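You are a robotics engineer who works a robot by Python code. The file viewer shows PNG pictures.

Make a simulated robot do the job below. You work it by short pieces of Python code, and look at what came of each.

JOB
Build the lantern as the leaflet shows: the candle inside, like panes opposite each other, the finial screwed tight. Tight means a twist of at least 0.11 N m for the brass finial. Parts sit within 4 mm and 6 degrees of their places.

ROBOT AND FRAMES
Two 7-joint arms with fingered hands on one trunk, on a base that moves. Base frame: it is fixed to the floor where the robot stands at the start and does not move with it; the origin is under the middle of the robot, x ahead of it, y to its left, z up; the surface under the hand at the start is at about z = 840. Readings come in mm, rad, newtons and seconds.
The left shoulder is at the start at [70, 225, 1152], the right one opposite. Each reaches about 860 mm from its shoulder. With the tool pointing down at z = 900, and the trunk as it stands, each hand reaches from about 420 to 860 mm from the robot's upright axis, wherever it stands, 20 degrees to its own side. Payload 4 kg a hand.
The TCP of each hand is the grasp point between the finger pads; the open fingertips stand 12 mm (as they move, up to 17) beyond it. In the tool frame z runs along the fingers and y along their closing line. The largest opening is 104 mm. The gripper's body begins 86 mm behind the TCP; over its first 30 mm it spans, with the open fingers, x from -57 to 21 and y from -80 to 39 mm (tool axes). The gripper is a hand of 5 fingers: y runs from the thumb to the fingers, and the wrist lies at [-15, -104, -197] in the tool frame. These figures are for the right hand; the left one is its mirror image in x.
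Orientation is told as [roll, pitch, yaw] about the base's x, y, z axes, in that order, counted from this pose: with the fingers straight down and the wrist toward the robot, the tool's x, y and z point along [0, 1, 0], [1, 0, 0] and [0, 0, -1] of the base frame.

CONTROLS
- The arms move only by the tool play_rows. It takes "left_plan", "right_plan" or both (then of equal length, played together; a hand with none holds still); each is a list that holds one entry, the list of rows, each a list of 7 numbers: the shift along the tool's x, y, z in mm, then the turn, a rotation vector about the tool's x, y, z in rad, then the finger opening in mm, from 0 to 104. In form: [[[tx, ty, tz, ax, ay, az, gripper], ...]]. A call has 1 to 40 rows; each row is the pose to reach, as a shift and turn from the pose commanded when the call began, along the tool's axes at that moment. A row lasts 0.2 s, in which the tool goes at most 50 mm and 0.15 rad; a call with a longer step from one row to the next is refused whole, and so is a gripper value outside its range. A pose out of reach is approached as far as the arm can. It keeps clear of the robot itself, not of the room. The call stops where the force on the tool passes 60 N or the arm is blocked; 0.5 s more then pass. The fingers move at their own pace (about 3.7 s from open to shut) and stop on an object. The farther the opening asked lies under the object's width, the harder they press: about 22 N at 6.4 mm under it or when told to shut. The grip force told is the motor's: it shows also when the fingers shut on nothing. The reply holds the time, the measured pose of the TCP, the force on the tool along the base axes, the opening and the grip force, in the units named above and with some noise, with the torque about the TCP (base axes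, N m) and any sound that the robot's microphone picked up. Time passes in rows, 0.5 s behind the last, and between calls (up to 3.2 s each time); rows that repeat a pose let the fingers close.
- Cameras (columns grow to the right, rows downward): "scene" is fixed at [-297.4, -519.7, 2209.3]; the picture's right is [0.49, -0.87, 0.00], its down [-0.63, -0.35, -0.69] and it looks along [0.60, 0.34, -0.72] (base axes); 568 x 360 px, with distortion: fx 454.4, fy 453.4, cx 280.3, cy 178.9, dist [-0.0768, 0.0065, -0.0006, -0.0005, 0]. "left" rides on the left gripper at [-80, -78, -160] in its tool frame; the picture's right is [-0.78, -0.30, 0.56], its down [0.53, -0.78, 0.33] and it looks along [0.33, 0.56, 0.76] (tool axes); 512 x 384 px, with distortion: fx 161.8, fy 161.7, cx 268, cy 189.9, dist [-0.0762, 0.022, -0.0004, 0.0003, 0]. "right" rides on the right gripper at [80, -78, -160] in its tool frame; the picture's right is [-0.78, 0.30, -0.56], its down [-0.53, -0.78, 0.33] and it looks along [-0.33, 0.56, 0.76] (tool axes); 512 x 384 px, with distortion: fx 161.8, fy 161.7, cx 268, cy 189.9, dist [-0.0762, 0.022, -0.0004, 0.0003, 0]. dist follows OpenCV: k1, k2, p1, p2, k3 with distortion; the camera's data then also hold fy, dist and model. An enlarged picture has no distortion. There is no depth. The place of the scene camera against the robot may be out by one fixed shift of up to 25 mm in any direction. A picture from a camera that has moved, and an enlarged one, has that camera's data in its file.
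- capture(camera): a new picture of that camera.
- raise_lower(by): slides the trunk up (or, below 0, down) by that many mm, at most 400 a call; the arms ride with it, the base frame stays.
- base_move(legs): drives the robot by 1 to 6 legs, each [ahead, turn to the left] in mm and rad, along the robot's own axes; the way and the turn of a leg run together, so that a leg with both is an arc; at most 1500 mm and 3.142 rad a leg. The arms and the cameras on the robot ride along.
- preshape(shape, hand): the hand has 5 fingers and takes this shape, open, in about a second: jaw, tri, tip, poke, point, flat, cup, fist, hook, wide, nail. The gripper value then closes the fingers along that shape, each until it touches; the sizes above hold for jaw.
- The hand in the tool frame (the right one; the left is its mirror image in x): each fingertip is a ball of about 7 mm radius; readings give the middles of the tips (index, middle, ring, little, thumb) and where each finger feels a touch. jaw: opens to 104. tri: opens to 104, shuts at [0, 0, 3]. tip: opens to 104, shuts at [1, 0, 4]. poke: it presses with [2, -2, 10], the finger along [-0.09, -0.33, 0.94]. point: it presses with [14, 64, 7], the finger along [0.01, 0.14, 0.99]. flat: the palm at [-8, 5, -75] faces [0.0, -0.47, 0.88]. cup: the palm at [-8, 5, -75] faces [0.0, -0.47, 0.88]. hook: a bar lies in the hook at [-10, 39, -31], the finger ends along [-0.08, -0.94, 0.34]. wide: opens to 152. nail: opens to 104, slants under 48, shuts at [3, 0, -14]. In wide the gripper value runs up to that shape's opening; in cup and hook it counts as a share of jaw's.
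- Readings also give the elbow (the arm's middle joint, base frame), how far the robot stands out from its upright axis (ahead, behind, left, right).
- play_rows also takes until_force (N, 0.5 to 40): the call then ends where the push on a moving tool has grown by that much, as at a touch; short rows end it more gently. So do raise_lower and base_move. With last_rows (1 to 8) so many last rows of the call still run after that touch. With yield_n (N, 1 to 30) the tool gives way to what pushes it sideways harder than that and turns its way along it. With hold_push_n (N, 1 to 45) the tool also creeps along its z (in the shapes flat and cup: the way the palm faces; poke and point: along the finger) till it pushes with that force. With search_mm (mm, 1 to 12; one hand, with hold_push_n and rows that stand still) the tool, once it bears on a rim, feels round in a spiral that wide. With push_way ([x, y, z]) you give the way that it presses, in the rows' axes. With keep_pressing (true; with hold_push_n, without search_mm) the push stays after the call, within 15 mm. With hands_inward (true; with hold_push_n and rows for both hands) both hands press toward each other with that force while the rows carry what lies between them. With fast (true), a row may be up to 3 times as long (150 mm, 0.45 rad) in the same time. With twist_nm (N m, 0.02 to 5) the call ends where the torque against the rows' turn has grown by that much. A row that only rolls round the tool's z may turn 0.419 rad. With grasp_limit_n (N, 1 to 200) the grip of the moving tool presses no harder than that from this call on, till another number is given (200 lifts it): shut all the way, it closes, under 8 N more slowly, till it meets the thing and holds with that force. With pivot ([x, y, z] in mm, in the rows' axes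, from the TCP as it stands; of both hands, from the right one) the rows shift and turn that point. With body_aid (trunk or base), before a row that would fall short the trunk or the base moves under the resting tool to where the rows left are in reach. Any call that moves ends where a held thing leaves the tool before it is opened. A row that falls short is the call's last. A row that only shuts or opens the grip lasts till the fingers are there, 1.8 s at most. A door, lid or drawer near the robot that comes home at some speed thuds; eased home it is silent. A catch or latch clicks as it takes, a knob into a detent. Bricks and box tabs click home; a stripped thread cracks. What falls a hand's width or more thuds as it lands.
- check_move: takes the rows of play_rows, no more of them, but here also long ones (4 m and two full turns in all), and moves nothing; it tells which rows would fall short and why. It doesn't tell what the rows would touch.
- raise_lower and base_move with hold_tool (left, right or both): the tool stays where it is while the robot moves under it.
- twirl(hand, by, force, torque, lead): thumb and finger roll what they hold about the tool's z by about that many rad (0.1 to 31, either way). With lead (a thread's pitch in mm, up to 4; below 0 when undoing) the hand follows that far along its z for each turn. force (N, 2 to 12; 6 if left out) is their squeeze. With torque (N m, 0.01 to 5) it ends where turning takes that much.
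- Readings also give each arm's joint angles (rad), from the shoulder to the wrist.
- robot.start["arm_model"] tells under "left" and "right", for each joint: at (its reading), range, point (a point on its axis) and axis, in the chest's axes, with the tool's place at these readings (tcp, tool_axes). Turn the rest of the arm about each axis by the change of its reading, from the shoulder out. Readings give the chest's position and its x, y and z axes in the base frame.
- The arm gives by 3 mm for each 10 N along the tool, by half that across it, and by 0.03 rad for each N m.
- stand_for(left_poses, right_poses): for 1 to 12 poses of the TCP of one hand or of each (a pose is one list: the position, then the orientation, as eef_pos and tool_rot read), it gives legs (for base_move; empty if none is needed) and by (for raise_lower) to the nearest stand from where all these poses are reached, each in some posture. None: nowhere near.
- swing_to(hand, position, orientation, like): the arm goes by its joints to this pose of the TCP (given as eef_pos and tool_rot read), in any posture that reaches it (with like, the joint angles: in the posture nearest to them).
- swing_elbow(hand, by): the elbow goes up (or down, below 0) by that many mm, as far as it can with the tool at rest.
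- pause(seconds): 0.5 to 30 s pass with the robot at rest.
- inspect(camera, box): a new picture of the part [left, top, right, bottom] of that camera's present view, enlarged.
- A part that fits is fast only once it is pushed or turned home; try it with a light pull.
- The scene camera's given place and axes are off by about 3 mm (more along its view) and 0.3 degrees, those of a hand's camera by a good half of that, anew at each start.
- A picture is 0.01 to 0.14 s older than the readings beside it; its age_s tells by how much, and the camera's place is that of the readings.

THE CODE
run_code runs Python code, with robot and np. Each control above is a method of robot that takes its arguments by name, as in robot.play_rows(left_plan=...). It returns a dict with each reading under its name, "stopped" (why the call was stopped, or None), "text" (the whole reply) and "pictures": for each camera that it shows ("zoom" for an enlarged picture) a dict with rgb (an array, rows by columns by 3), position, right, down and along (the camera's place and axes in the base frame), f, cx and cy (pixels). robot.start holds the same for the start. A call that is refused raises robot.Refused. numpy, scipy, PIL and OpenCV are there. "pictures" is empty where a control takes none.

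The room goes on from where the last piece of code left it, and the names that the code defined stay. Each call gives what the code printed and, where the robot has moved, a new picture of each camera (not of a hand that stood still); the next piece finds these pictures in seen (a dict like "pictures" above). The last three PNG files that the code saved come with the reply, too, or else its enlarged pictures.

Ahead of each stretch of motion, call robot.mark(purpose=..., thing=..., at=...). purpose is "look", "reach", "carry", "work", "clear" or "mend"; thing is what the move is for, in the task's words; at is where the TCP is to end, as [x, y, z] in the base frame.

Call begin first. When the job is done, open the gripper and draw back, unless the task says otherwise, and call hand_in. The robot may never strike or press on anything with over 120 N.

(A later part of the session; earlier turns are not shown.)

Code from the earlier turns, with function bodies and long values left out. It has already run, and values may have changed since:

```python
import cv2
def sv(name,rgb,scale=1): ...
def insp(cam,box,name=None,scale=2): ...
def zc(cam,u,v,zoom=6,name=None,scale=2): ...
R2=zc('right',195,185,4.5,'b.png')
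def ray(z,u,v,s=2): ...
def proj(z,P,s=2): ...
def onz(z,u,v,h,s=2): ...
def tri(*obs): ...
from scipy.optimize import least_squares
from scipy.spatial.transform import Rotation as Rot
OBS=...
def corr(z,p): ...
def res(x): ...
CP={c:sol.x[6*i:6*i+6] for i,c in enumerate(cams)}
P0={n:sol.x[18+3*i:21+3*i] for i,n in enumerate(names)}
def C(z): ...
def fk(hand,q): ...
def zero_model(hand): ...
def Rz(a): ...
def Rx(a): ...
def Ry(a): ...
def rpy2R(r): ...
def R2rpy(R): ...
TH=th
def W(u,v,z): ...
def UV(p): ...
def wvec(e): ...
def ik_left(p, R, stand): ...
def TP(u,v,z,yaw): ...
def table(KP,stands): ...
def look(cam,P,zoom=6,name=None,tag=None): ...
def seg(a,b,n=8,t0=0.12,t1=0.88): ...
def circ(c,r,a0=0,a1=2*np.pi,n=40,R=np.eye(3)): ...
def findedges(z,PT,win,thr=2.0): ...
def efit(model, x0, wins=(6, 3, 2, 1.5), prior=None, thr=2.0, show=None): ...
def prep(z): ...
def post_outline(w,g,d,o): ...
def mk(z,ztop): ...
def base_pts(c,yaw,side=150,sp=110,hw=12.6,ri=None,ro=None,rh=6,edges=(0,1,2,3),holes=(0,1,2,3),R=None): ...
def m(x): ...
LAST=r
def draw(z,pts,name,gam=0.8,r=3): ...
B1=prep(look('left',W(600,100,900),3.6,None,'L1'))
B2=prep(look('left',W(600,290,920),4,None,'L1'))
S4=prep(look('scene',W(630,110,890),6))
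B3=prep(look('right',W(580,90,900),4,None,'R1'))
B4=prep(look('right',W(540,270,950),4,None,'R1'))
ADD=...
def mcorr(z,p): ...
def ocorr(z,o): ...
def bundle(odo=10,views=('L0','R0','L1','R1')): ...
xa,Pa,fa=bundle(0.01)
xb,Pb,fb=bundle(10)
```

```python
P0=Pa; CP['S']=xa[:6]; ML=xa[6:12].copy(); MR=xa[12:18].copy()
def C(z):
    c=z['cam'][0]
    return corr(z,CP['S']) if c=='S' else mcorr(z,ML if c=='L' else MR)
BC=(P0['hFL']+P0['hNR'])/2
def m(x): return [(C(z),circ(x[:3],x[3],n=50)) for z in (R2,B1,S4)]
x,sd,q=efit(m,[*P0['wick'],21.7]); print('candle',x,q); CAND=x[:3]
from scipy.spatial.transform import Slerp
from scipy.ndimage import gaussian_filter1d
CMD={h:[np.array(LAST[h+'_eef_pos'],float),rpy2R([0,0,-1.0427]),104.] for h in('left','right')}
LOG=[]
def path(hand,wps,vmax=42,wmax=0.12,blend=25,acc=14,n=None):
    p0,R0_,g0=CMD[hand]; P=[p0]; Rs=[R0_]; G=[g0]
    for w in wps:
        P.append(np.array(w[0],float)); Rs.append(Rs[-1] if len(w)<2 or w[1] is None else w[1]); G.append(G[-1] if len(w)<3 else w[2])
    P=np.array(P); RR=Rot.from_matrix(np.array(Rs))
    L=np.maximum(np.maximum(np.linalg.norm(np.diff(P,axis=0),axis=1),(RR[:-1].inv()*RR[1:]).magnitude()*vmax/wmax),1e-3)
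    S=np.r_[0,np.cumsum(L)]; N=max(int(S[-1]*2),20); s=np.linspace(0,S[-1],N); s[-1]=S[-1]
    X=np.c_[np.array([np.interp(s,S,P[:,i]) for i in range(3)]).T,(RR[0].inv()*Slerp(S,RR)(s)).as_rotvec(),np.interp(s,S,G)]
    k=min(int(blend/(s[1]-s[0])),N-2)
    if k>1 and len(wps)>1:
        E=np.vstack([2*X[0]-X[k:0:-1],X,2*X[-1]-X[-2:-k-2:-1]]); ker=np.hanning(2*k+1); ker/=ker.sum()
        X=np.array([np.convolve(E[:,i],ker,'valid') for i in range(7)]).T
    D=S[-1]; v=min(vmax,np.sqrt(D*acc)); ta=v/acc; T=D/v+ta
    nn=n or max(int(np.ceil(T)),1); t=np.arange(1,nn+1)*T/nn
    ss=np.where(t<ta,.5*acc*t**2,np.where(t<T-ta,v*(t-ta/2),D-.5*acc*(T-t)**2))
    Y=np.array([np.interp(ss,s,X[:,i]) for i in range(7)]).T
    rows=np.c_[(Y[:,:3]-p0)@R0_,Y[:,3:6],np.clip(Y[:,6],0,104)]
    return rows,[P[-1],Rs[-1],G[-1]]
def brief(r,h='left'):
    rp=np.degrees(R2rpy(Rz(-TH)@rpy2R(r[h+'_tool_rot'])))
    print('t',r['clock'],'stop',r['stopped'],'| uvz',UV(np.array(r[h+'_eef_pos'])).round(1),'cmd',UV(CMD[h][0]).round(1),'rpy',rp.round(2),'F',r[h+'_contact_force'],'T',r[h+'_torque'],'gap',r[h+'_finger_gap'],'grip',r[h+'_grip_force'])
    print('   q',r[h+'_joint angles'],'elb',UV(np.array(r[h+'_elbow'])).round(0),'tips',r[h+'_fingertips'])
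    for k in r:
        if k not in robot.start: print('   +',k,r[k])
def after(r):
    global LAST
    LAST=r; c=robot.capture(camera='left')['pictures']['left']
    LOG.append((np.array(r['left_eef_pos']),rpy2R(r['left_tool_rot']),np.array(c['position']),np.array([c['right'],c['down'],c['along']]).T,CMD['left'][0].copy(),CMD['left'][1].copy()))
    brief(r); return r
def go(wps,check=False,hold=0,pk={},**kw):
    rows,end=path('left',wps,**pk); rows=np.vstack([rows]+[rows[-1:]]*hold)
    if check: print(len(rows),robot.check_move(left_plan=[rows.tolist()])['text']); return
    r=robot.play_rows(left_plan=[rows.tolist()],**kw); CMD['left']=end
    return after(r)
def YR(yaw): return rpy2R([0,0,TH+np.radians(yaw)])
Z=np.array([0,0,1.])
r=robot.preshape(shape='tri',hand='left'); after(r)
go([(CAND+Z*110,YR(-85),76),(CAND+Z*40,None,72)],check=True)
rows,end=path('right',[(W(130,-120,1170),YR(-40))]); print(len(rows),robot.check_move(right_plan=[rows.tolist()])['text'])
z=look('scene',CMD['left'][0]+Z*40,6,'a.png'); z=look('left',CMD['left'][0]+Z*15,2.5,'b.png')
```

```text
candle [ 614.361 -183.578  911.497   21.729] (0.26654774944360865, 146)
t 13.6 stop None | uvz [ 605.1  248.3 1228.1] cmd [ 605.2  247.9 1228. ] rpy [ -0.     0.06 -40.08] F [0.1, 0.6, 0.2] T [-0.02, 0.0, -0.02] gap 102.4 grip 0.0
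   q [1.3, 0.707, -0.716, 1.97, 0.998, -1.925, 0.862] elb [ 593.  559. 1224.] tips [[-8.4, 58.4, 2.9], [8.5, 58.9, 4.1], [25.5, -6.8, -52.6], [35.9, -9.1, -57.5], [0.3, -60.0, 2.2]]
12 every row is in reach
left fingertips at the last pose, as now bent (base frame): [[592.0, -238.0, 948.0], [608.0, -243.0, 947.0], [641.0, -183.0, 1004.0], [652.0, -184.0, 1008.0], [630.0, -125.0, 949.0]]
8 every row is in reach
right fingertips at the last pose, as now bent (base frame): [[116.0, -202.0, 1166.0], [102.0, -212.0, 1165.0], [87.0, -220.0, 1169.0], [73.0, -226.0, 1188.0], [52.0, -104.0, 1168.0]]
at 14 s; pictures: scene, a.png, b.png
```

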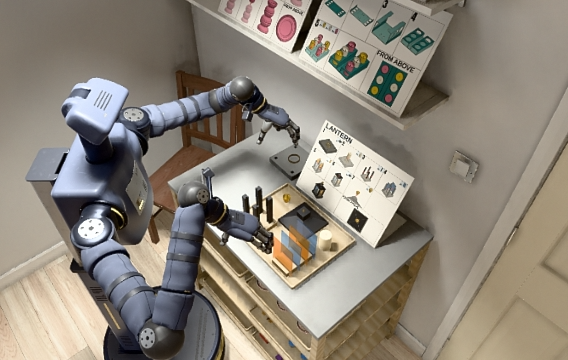

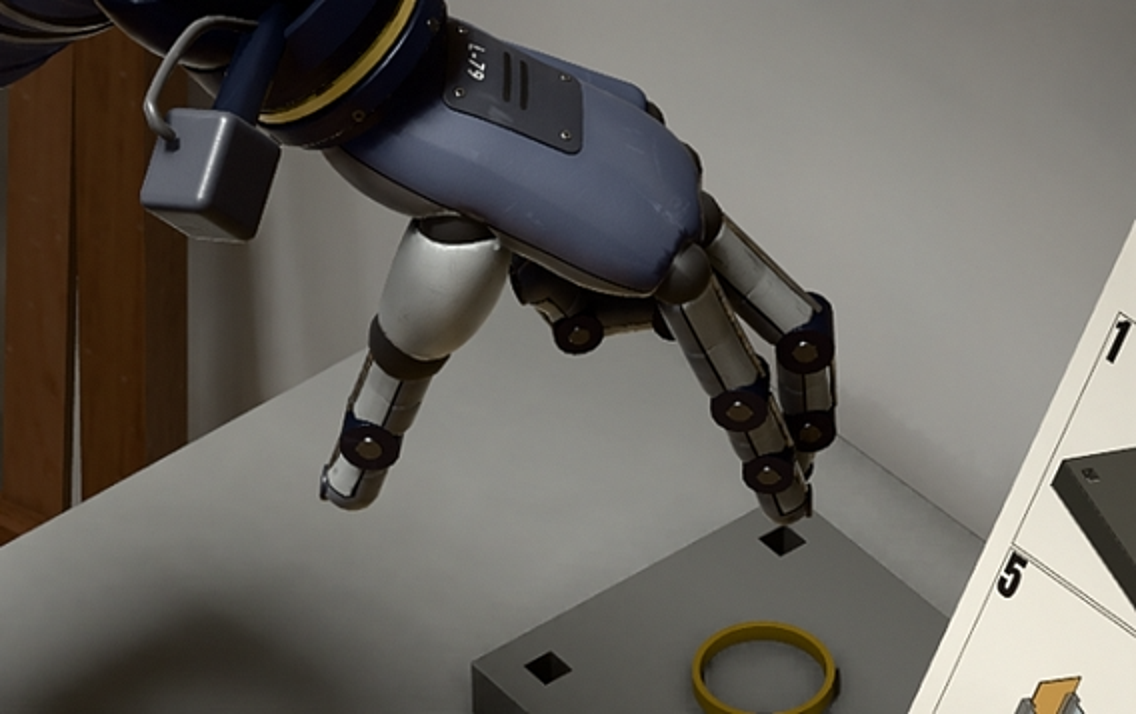

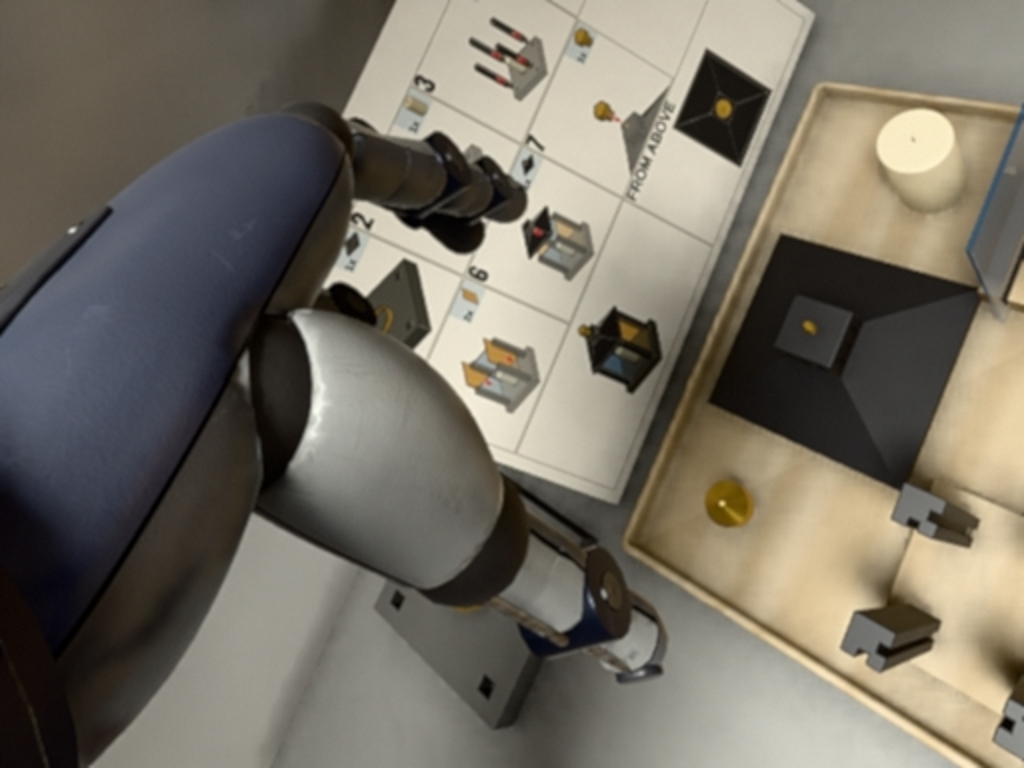

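```python
G=CAND-Z*14
robot.mark(purpose="reach",thing="candle",at=G.tolist())
rl,el=path('left',[(CAND+Z*105,YR(-85),70),(G,None,66)],blend=50)
rr,er=path('right',[(W(130,-120,1170),YR(-40))],n=len(rl))
r=robot.play_rows(left_plan=[rl.tolist()],right_plan=[rr.tolist()]); CMD['left']=el; CMD['right']=er; after(r)
print(r['chest position'])
z=prep(look('left',G,3)); draw(C(z),circ(CAND,21.7),'a.png',r=1.5); z2=prep(look('scene',G+Z*20,6)); draw(C(z2),CMD['left'][0]+np.array(r['left_fingertips'])@CMD['left'][1].T,'b.png')
```

```text
t 16.9 stop None | uvz [640.8  32.3 897.3] cmd [640.3  33.4 897.5] rpy [  0.06  -0.06 -84.66] F [0.7, 0.3, -0.1] T [0.0, -0.01, 0.03] gap 66.3 grip 0.0
   q [1.042, 0.216, -1.019, 0.853, 1.122, -0.901, -0.349] elb [ 521.  419. 1124.] tips [[-8.1, 39.0, 3.9], [9.4, 40.3, 3.8], [25.2, -6.9, -55.4], [35.9, -7.5, -61.0], [0.1, -42.0, 3.7]]
   + left joints allow a turn about the tool's z of [0.349, -1.745]
   + right joints allow a turn about the tool's z of [0.873, -3.491]
[211.1, 389.8, 1278.6]
at 17 s; pictures: scene, right, left, a.png, b.png
```

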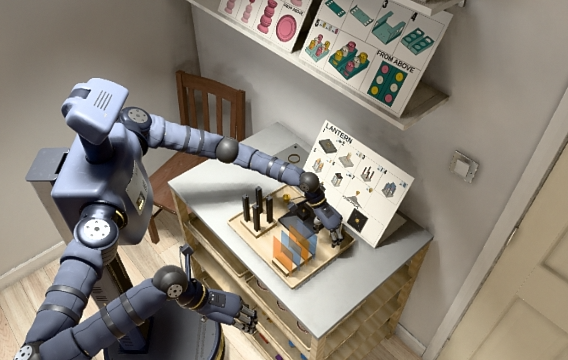

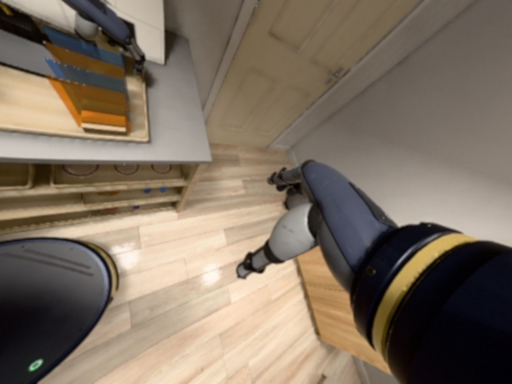

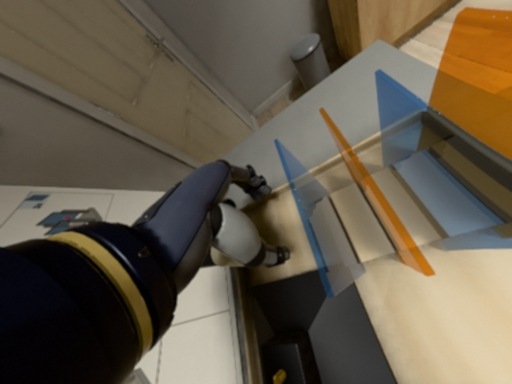

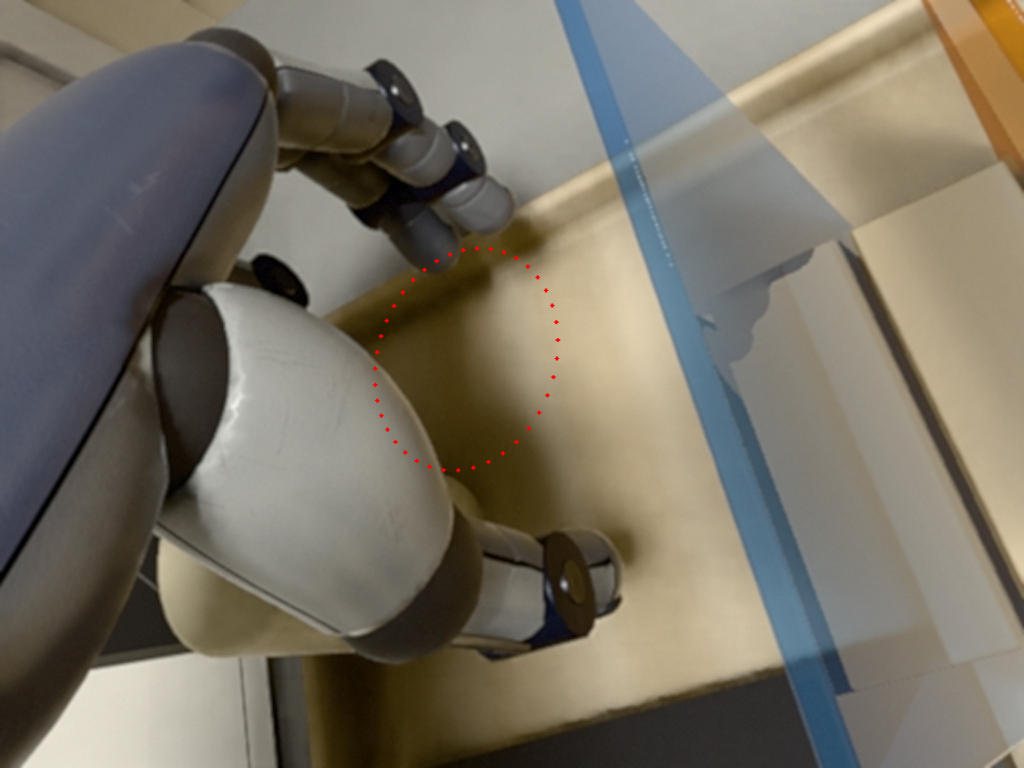

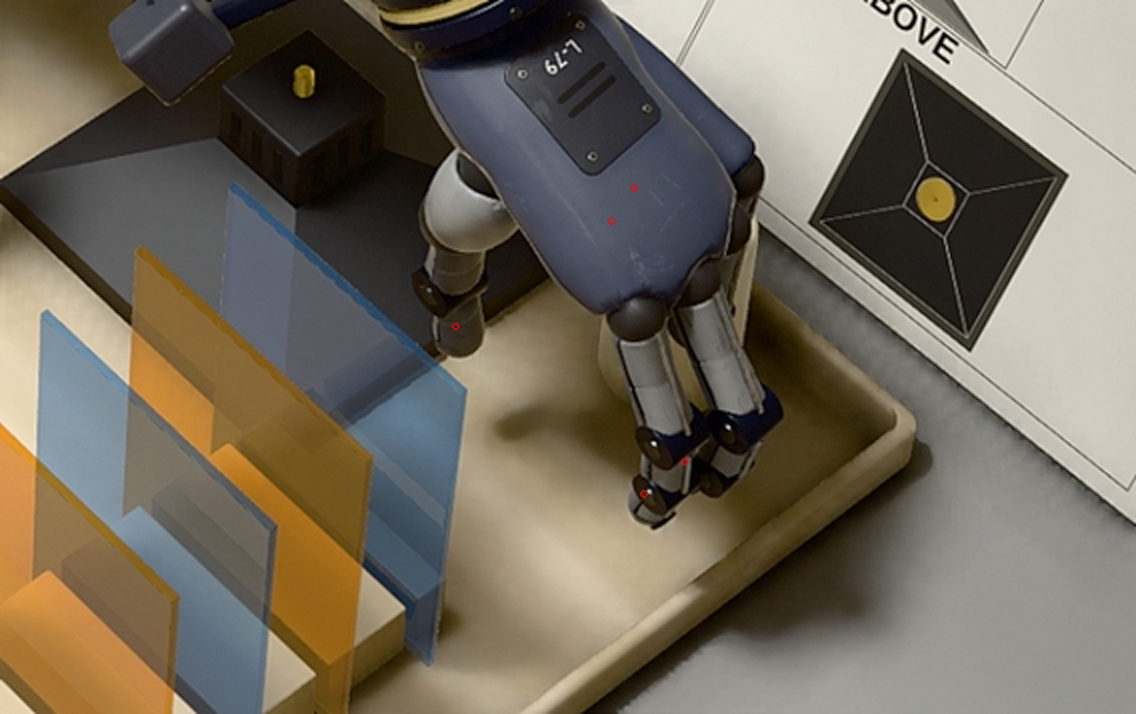

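```python
print(r['text'])
p0=LOG[0][4]; R_=LOG[0][5]
for row in rl: print(UV(p0+R_@row[:3]).round(1),row[3:].round(2))
E1=prep(look('left',W(700,65,880),4,'a.png')); E2=prep(look('right',W(690,60,880),6,'b.png')); E3=prep(look('scene',W(650,200,880),3)); draw(C(E3),list(P0.values()),'c.png')
```

```text
clock: 16.9
left_eef_pos: [614.4, -184.8, 897.3]
left_tool_rot: [0.001, -0.001, -1.82]
left_contact_force: [0.7, 0.3, -0.1]
left_torque: [0.0, -0.01, 0.03]
left_finger_gap: 66.3
left_grip_force: 0.0
left_shape: tri
left_fingertips: [[-8.1, 39.0, 3.9], [9.4, 40.3, 3.8], [25.2, -6.9, -55.4], [35.9, -7.5, -61.0], [0.1, -42.0, 3.7]]
left_joint angles: [1.042, 0.216, -1.019, 0.853, 1.122, -0.901, -0.349]
left_elbow: [631.9, 219.9, 1123.8]
right_eef_pos: [83.3, -154.9, 1169.7]
right_tool_rot: [0.002, -0.001, -1.042]
right_contact_force: [0.2, -0.1, 0.8]
right_torque: [0.01, 0.0, 0.03]
right_finger_gap: 103.5
right_grip_force: 0.0
right_shape: jaw
right_fingertips: [[5.9, 57.2, 3.2], [-11.3, 59.5, 4.3], [-27.8, 59.4, 0.6], [-42.9, 56.6, -18.4], [0.1, -59.3, 1.4]]
right_joint angles: [1.229, 1.731, -0.925, 2.283, 1.452, -1.23, 0.623]
right_elbow: [-246.1, 75.8, 1304.7]
left joints allow a turn about the tool's z of: [0.349, -1.745]
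right joints allow a turn about the tool's z of: [0.873, -3.491]
trunk travel left (down, up): [-773.0, 167.0]
robot x, y, heading: [207.0, 390.4, -1.044]
stands out: [761.0, 270.0, 360.0, 624.0]
chest position: [211.1, 389.8, 1278.6]
chest axes: [[0.5048, -0.8632, -0.0002], [0.8632, 0.5048, 0.0002], [-0.0001, -0.0003, 1.0]]
[ 605.9  243.6 1223.8] [  0.     0.     0.02 103.32]
[ 608.   230.7 1211. ] [  0.     0.     0.06 101.27]
[ 611.5  209.2 1189.8] [ 0.    0.    0.14 97.86]
[ 616.   181.7 1162.7] [ 0.    0.    0.24 93.5 ]
[ 620.6  154.  1135.4] [ 0.    0.    0.34 89.11]
[ 625.1  126.3 1108.1] [ 0.    0.    0.44 84.72]
[ 629.7   98.6 1080.8] [ 0.    0.    0.55 80.33]
[ 634.2   70.9 1053.4] [ 0.    0.    0.65 75.94]
[ 638.5   44.8 1025.4] [ 0.    0.    0.74 71.73]
[640.3  33.8 991. ] [ 0.    0.    0.78 69.19]
[640.3  33.4 952.3] [ 0.    0.    0.78 67.84]
[640.3  33.4 921.8] [ 0.    0.    0.78 66.82]
[640.3  33.4 903.6] [ 0.    0.    0.78 66.2 ]
[640.3  33.4 897.5] [ 0.    0.    0.78 66.  ]
at 17 s; pictures: a.png, b.png, c.png
```

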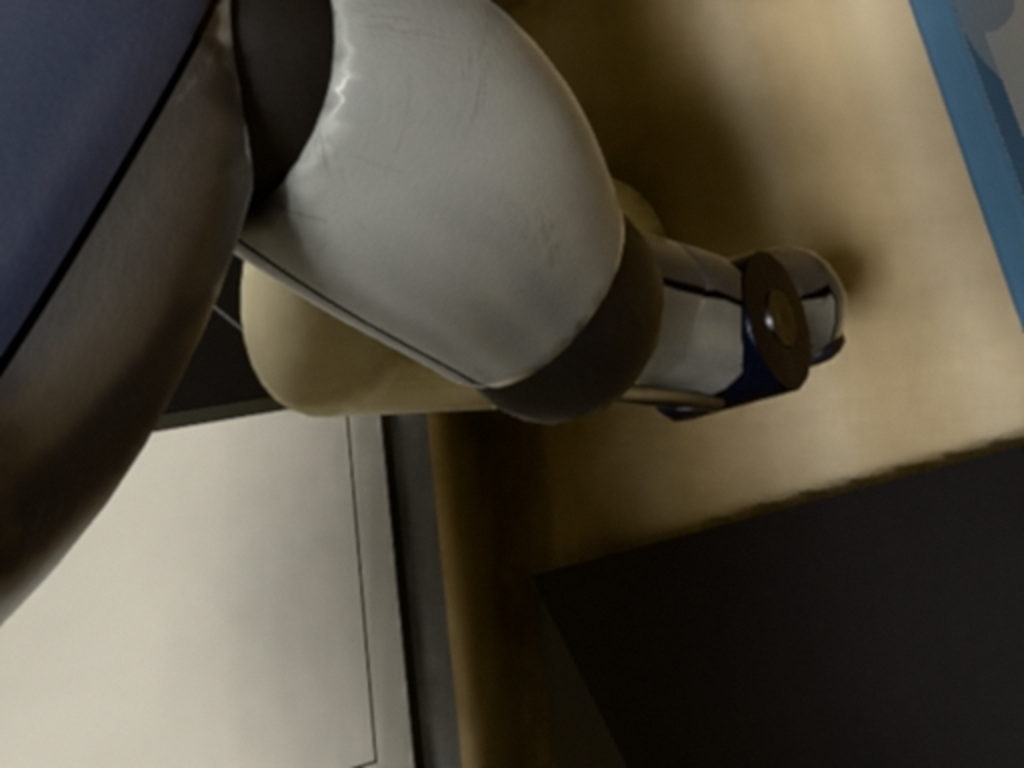

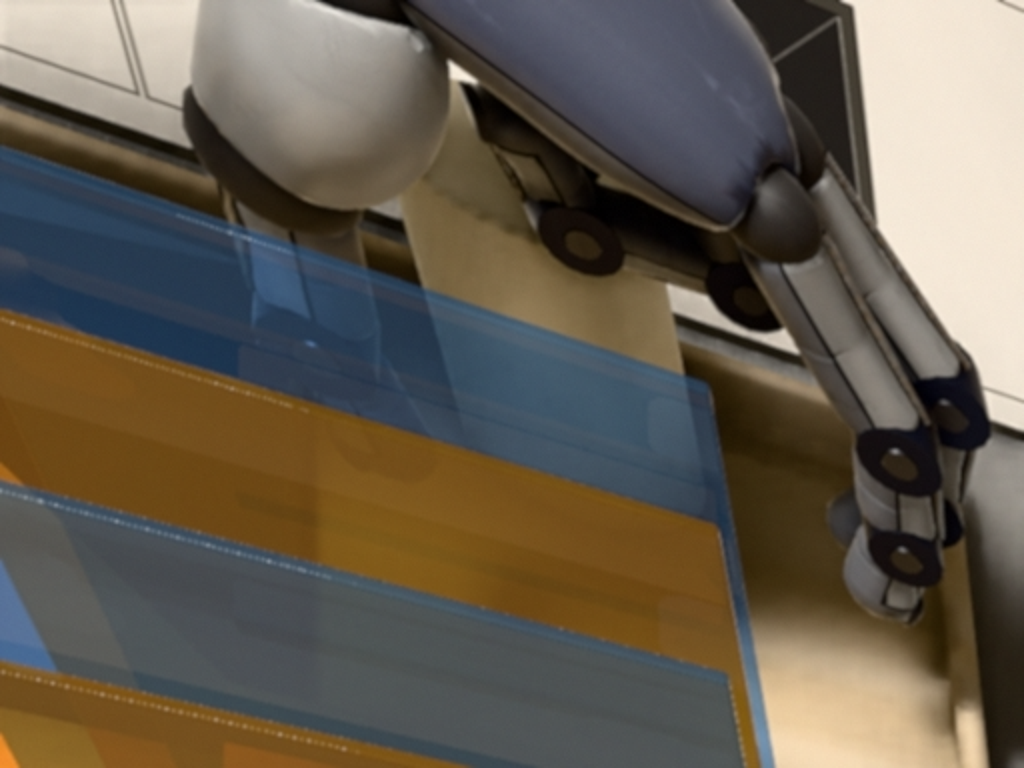

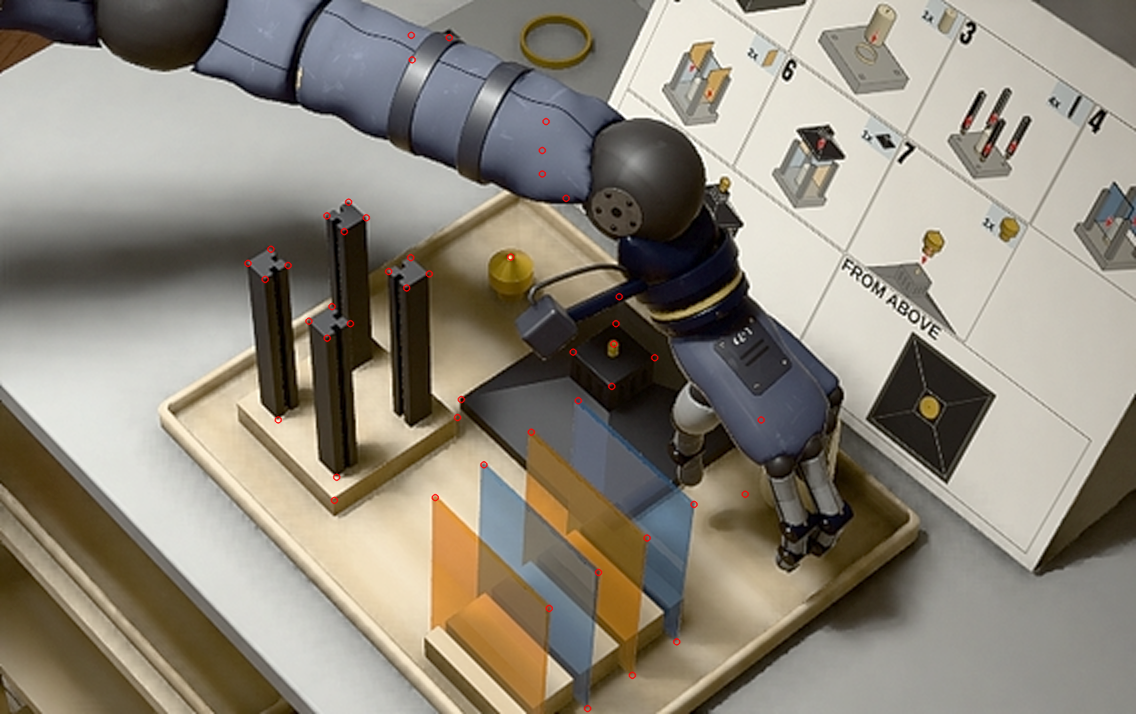

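```python
def sil(z,c,r,h0,h1,side,n=10,ax=Z):
    d=np.array(z['position'])-c; d=d-ax*(d@ax); D=np.linalg.norm(d); d/=D; t=np.cross(ax,d)
    p=c+r*(r/D*d+side*np.sqrt(1-(r/D)**2)*t)
    return seg(p+ax*h0,p+ax*h1,n,0,1)
def dl(z,u,v,c):
    o,d=ray(C(z),u,v); n=np.cross(d,Z); n/=np.linalg.norm(n); return abs((np.r_[c,0]-o)@n)-21.7
ob=[(E1,340,416),(E1,480,410),(E2,405,215),(E2,423,285),(E2,668,290),(E2,681,365),(z2,748,320)]
so=least_squares(lambda c:[dl(*o,c) for o in ob],W(705,55,0)[:2]); print(so.x,UV(np.r_[so.x,0]),so.fun)
CAND=np.r_[so.x,911.5]
for z,nm in((E1,'a.png'),(E2,'b.png'),(z2,'c.png')): draw(C(z),np.vstack([circ(CAND,21.7),circ(CAND-70*Z,21.7)]),nm,r=1.5)
```

```text
[ 684.719 -192.271] [709.524  48.83    0.   ] [-0.567 -0.313  0.369  0.715 -0.027 -0.218  0.574]
at 17 s; pictures: a.png, b.png, c.png
```

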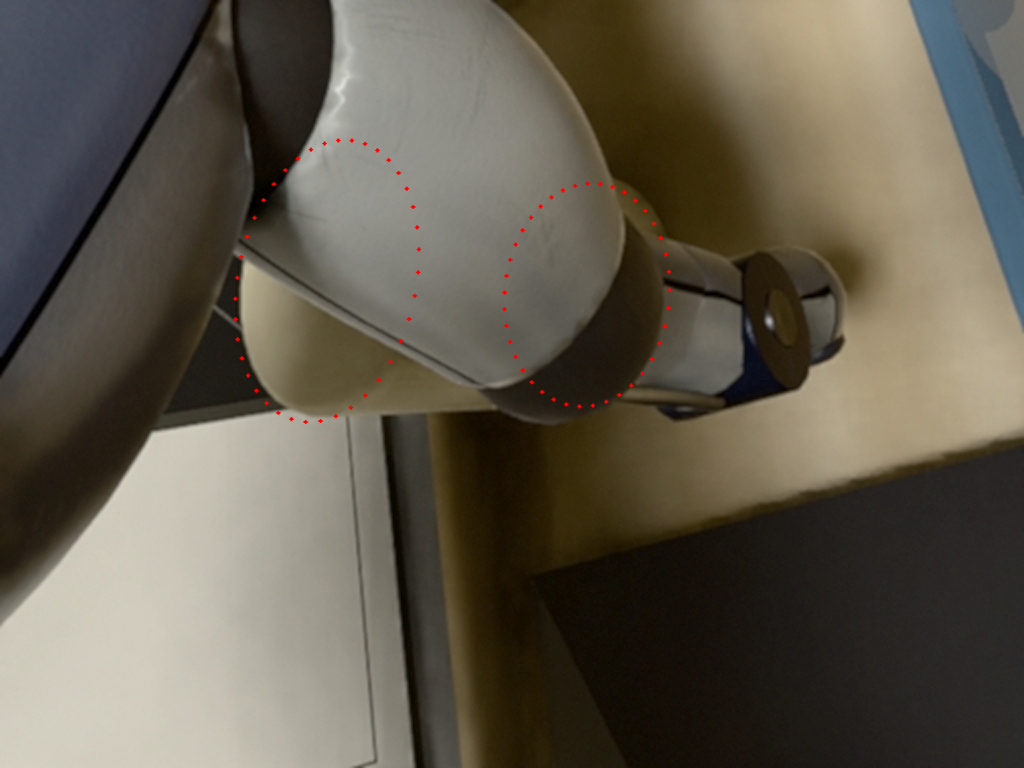

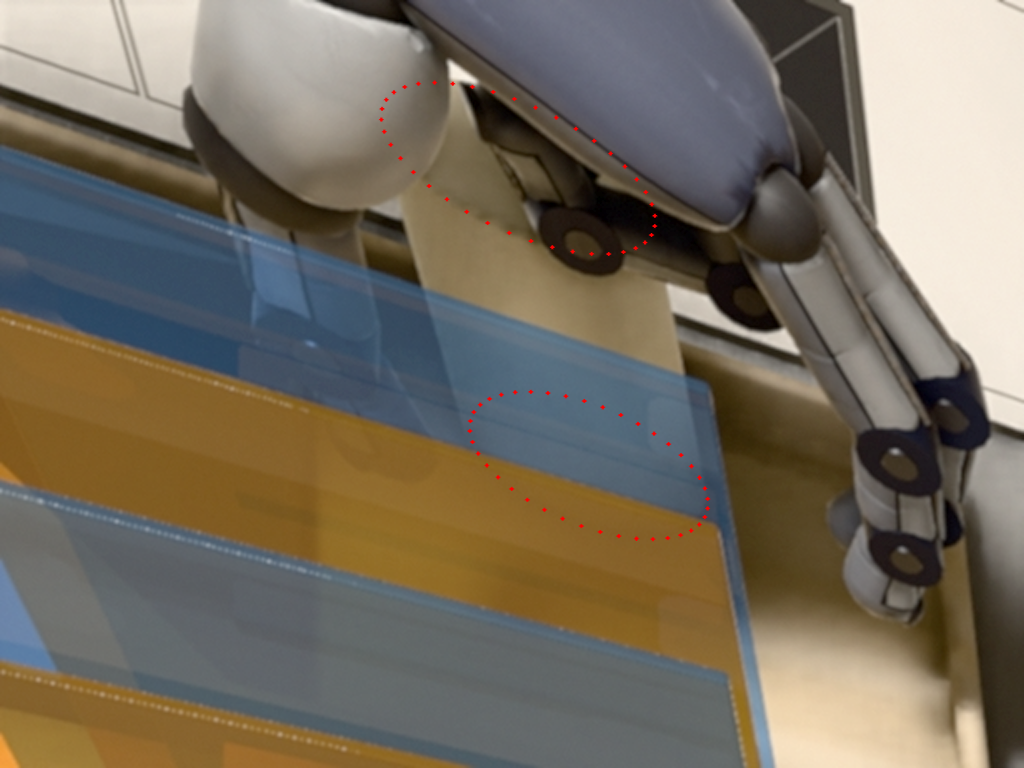

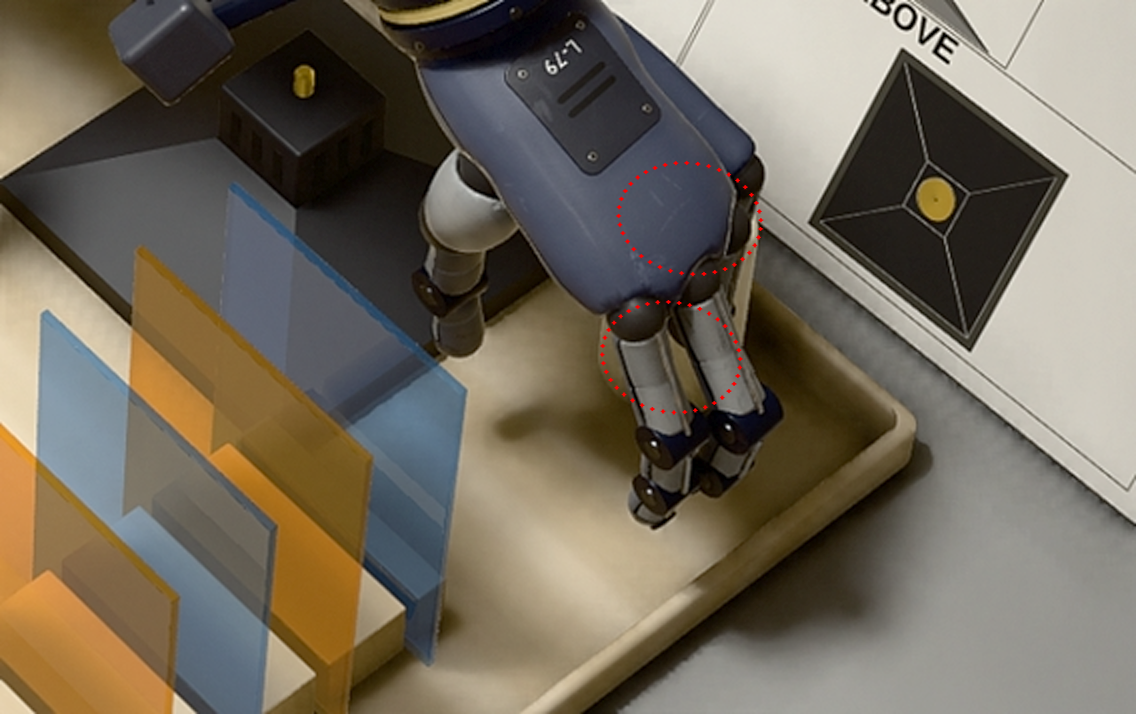

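```python
def totool(P): return (np.array(P)-CMD['left'][0])@CMD['left'][1]
def onplane(z,u,v,p,n):
    o,d=ray(z,u,v); return o+d*((p-o)@n)/(d@n)
p,R,_=CMD['left']
for u,v in((580,242),(742,297),(585,277)): print(totool(onplane(C(E2),u,v,p+R[:,0]*18,R[:,0])))
G=CAND-Z*14
robot.mark(purpose="mend",thing="candle",at=G.tolist())
r=go([(p+R@[28,-9,-9],None,68),(G,None,66)],pk=dict(vmax=25,acc=10))
z=prep(look('left',G,3)); draw(C(z),circ(CAND,21.7),'a.png',r=1.5)
```

```text
[ 18.     -2.283 -39.693]
[ 18.     23.375 -38.553]
[ 18.     -2.722 -32.326]
t 18.7 stop None | uvz [709.8  50.4 897.8] cmd [709.5  48.8 897.5] rpy [  0.    -0.06 -84.66] F [0.6, 0.3, 0.2] T [0.0, -0.02, -0.02] gap 66.3 grip 0.2
   q [1.15, 0.126, -0.904, 0.422, 1.288, -0.895, -0.749] elb [ 520.  387. 1156.] tips [[-8.1, 39.0, 3.9], [9.4, 40.3, 3.8], [25.2, -6.9, -55.4], [35.9, -7.5, -61.0], [0.1, -42.0, 3.7]]
   + left joints allow a turn about the tool's z of [0.0, -1.571]
at 19 s; pictures: scene, left, a.png
```

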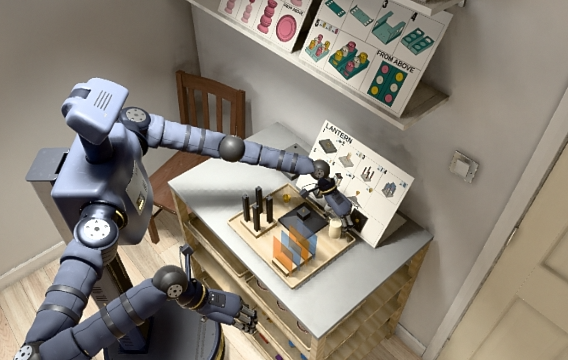

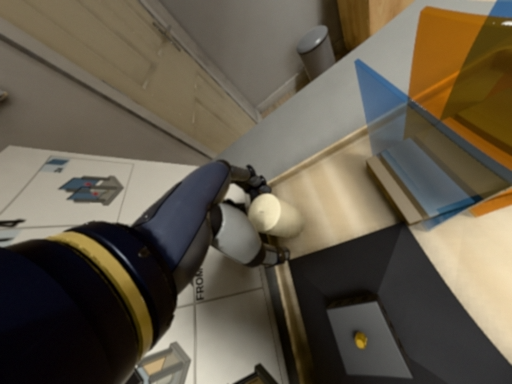

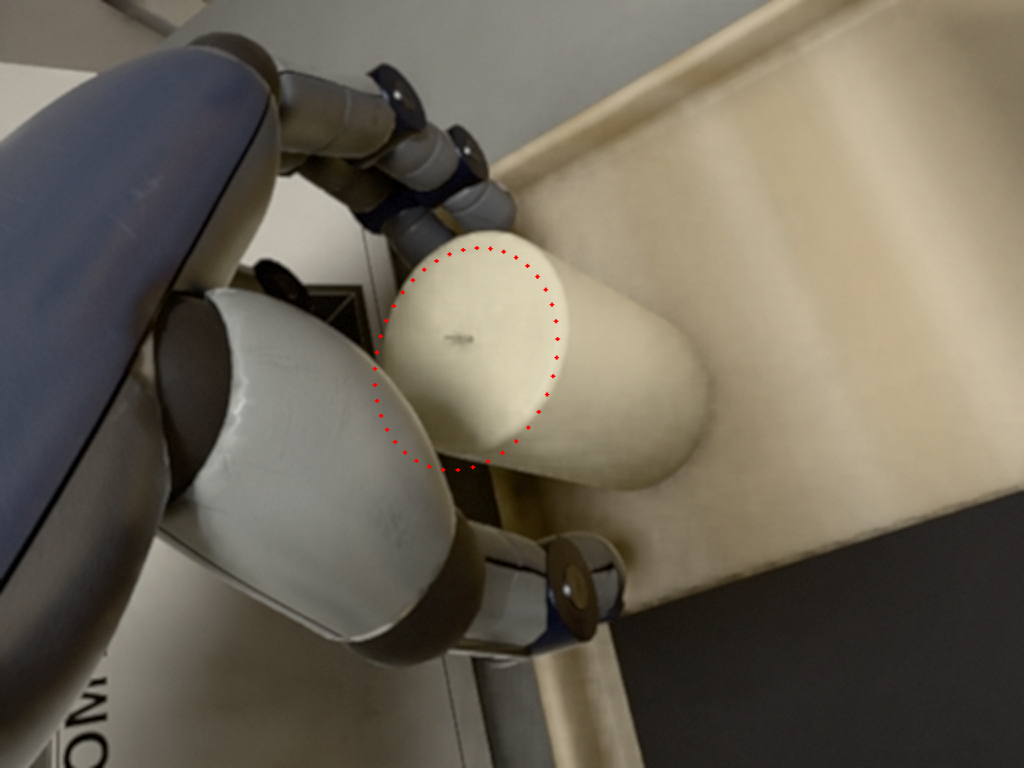

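```python
z=prep(look('left',G,5)); zs=prep(look('scene',G,6))
c0=onz(C(z),*proj(C(z),CAND+R@[0,4,0]),911.5)
x,sd,q=efit(lambda x:[(C(z),circ([x[0],x[1],911.5],x[2],n=60))],[*c0[:2],21.7],wins=(8,4,2),show=['a.png']); print(x,q,totool([x[0],x[1],911.5]))
z3=look('left',P0['stud'],2); draw(C(z3),list(P0.values()),'b.png')
draw(C(zs),np.vstack([circ([x[0],x[1],911.5],21.7),circ([x[0],x[1],841.5],21.7)]),'c.png',r=1.5)
for e,Re,c,Rc,pc,Rcm in LOG: print((c-e)@Re,(c-pc)@Rcm,Rot.from_matrix(Re.T@Rc).as_rotvec(),Rot.from_matrix(Rcm.T@Rc).as_rotvec())
```

```text
[ 683.012 -194.592   21.517] (0.36048704502537954, 26) [ -1.065   2.677 -14.   ]
[ -79.196  -77.705 -159.222] [ -79.048  -77.835 -159.4  ] [-0.675 -0.674 -2.507] [-0.675 -0.672 -2.508]
[ -79.873  -79.151 -160.059] [ -80.161  -77.657 -159.703] [-0.671 -0.67  -2.508] [-0.676 -0.67  -2.513]
[ -79.832  -77.553 -158.378] [ -79.887  -78.755 -158.6  ] [-0.673 -0.672 -2.505] [-0.676 -0.672 -2.511]
at 19 s; pictures: a.png, b.png, c.png
```

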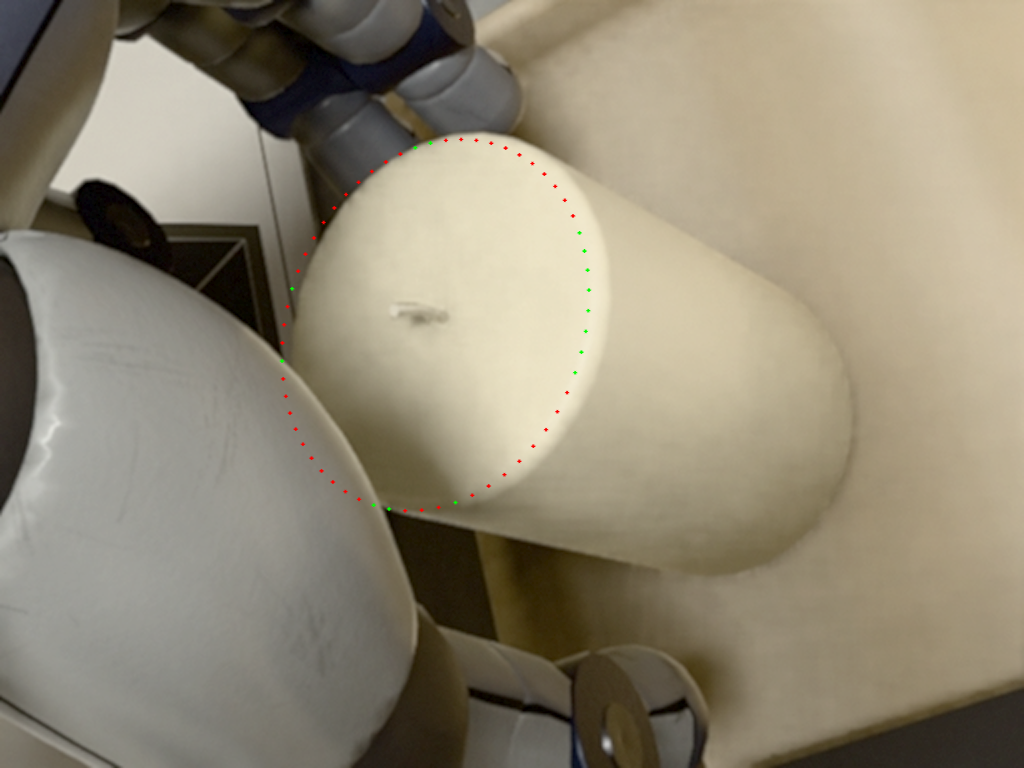

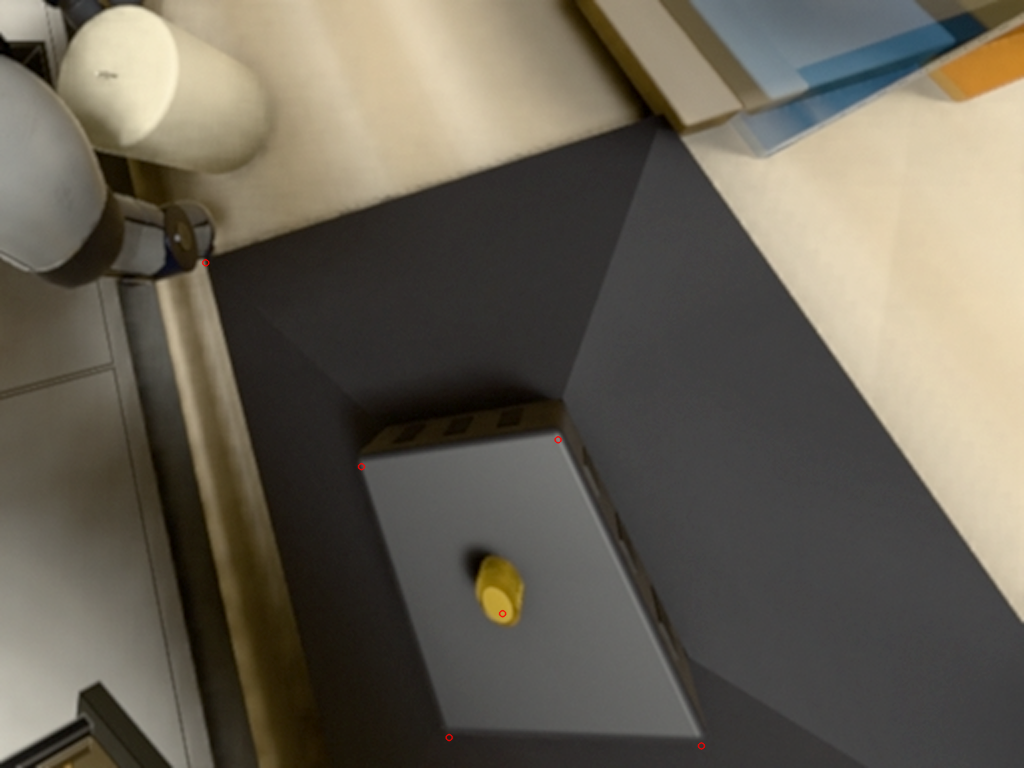

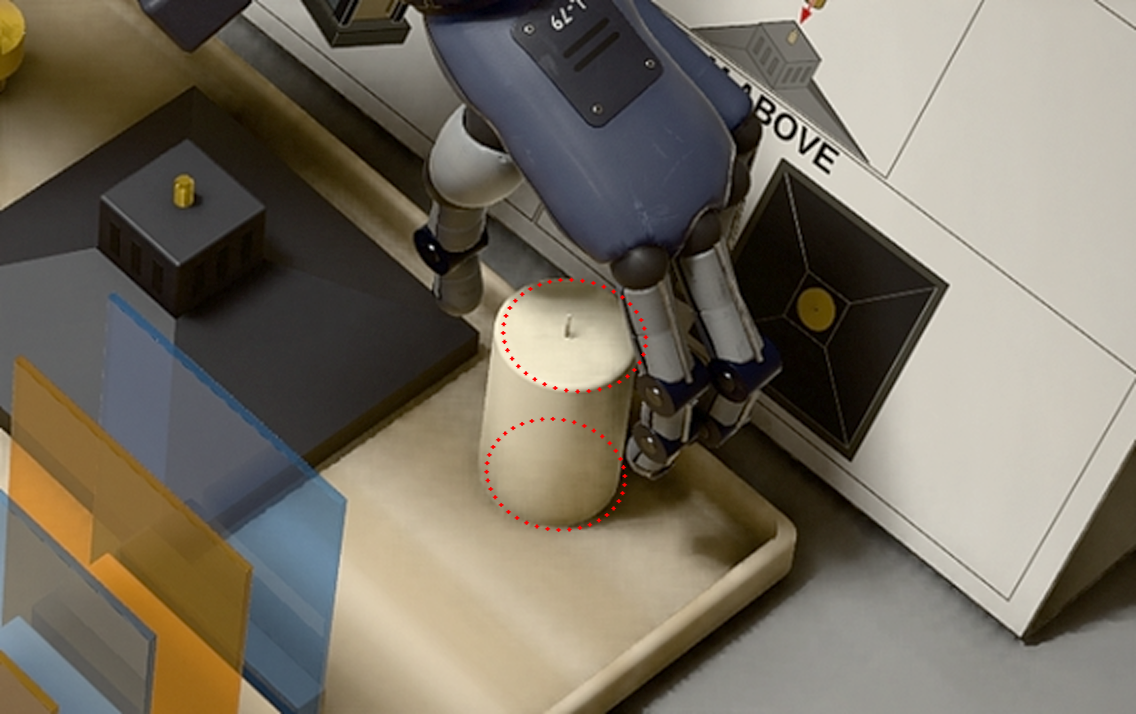

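```python
p,R,_=CMD['left']; G=p+R@[-2.5,1.5,0]
robot.mark(purpose="reach",thing="candle",at=G.tolist())
def rows_to(rows,**kw):
    rows=np.array(rows,float); p,R,_=CMD['left']
    r=robot.play_rows(left_plan=[rows.tolist()],**kw)
    CMD['left']=[p+R@rows[-1,:3],R@Rot.from_rotvec(rows[-1,3:6]).as_matrix(),rows[-1,6]]
    return after(r)
r=rows_to([[-2.5,1.5,0,0,0,0,60],[-2.5,1.5,0,0,0,0,32]],grasp_limit_n=14)
z=prep(look('left',G+R@[0,0,20],4,'a.png')); zs=prep(look('scene',G,6,'b.png'))
```

```text
t 21.1 stop None | uvz [707.9  47.8 897.5] cmd [707.2  47.1 897.5] rpy [  0.06  -0.06 -84.66] F [-0.2, -0.5, -0.5] T [0.02, 0.02, -0.02] gap 36.4 grip 14.3
   q [1.152, 0.115, -0.906, 0.417, 1.285, -0.892, -0.744] elb [ 516.  385. 1156.] tips [[-8.8, 25.0, 4.5], [8.0, 24.2, 4.2], [24.8, -6.9, -65.2], [36.7, -7.3, -70.6], [0.1, -26.6, 3.2]]
   + left_touch [[-8.1, 20.7, 3.7], [5.9, 20.6, 4.1], None, None, [-1.0, -22.3, 2.9]]
   + left joints allow a turn about the tool's z of [0.0, -1.571]
at 21 s; pictures: scene, left, a.png, b.png
```

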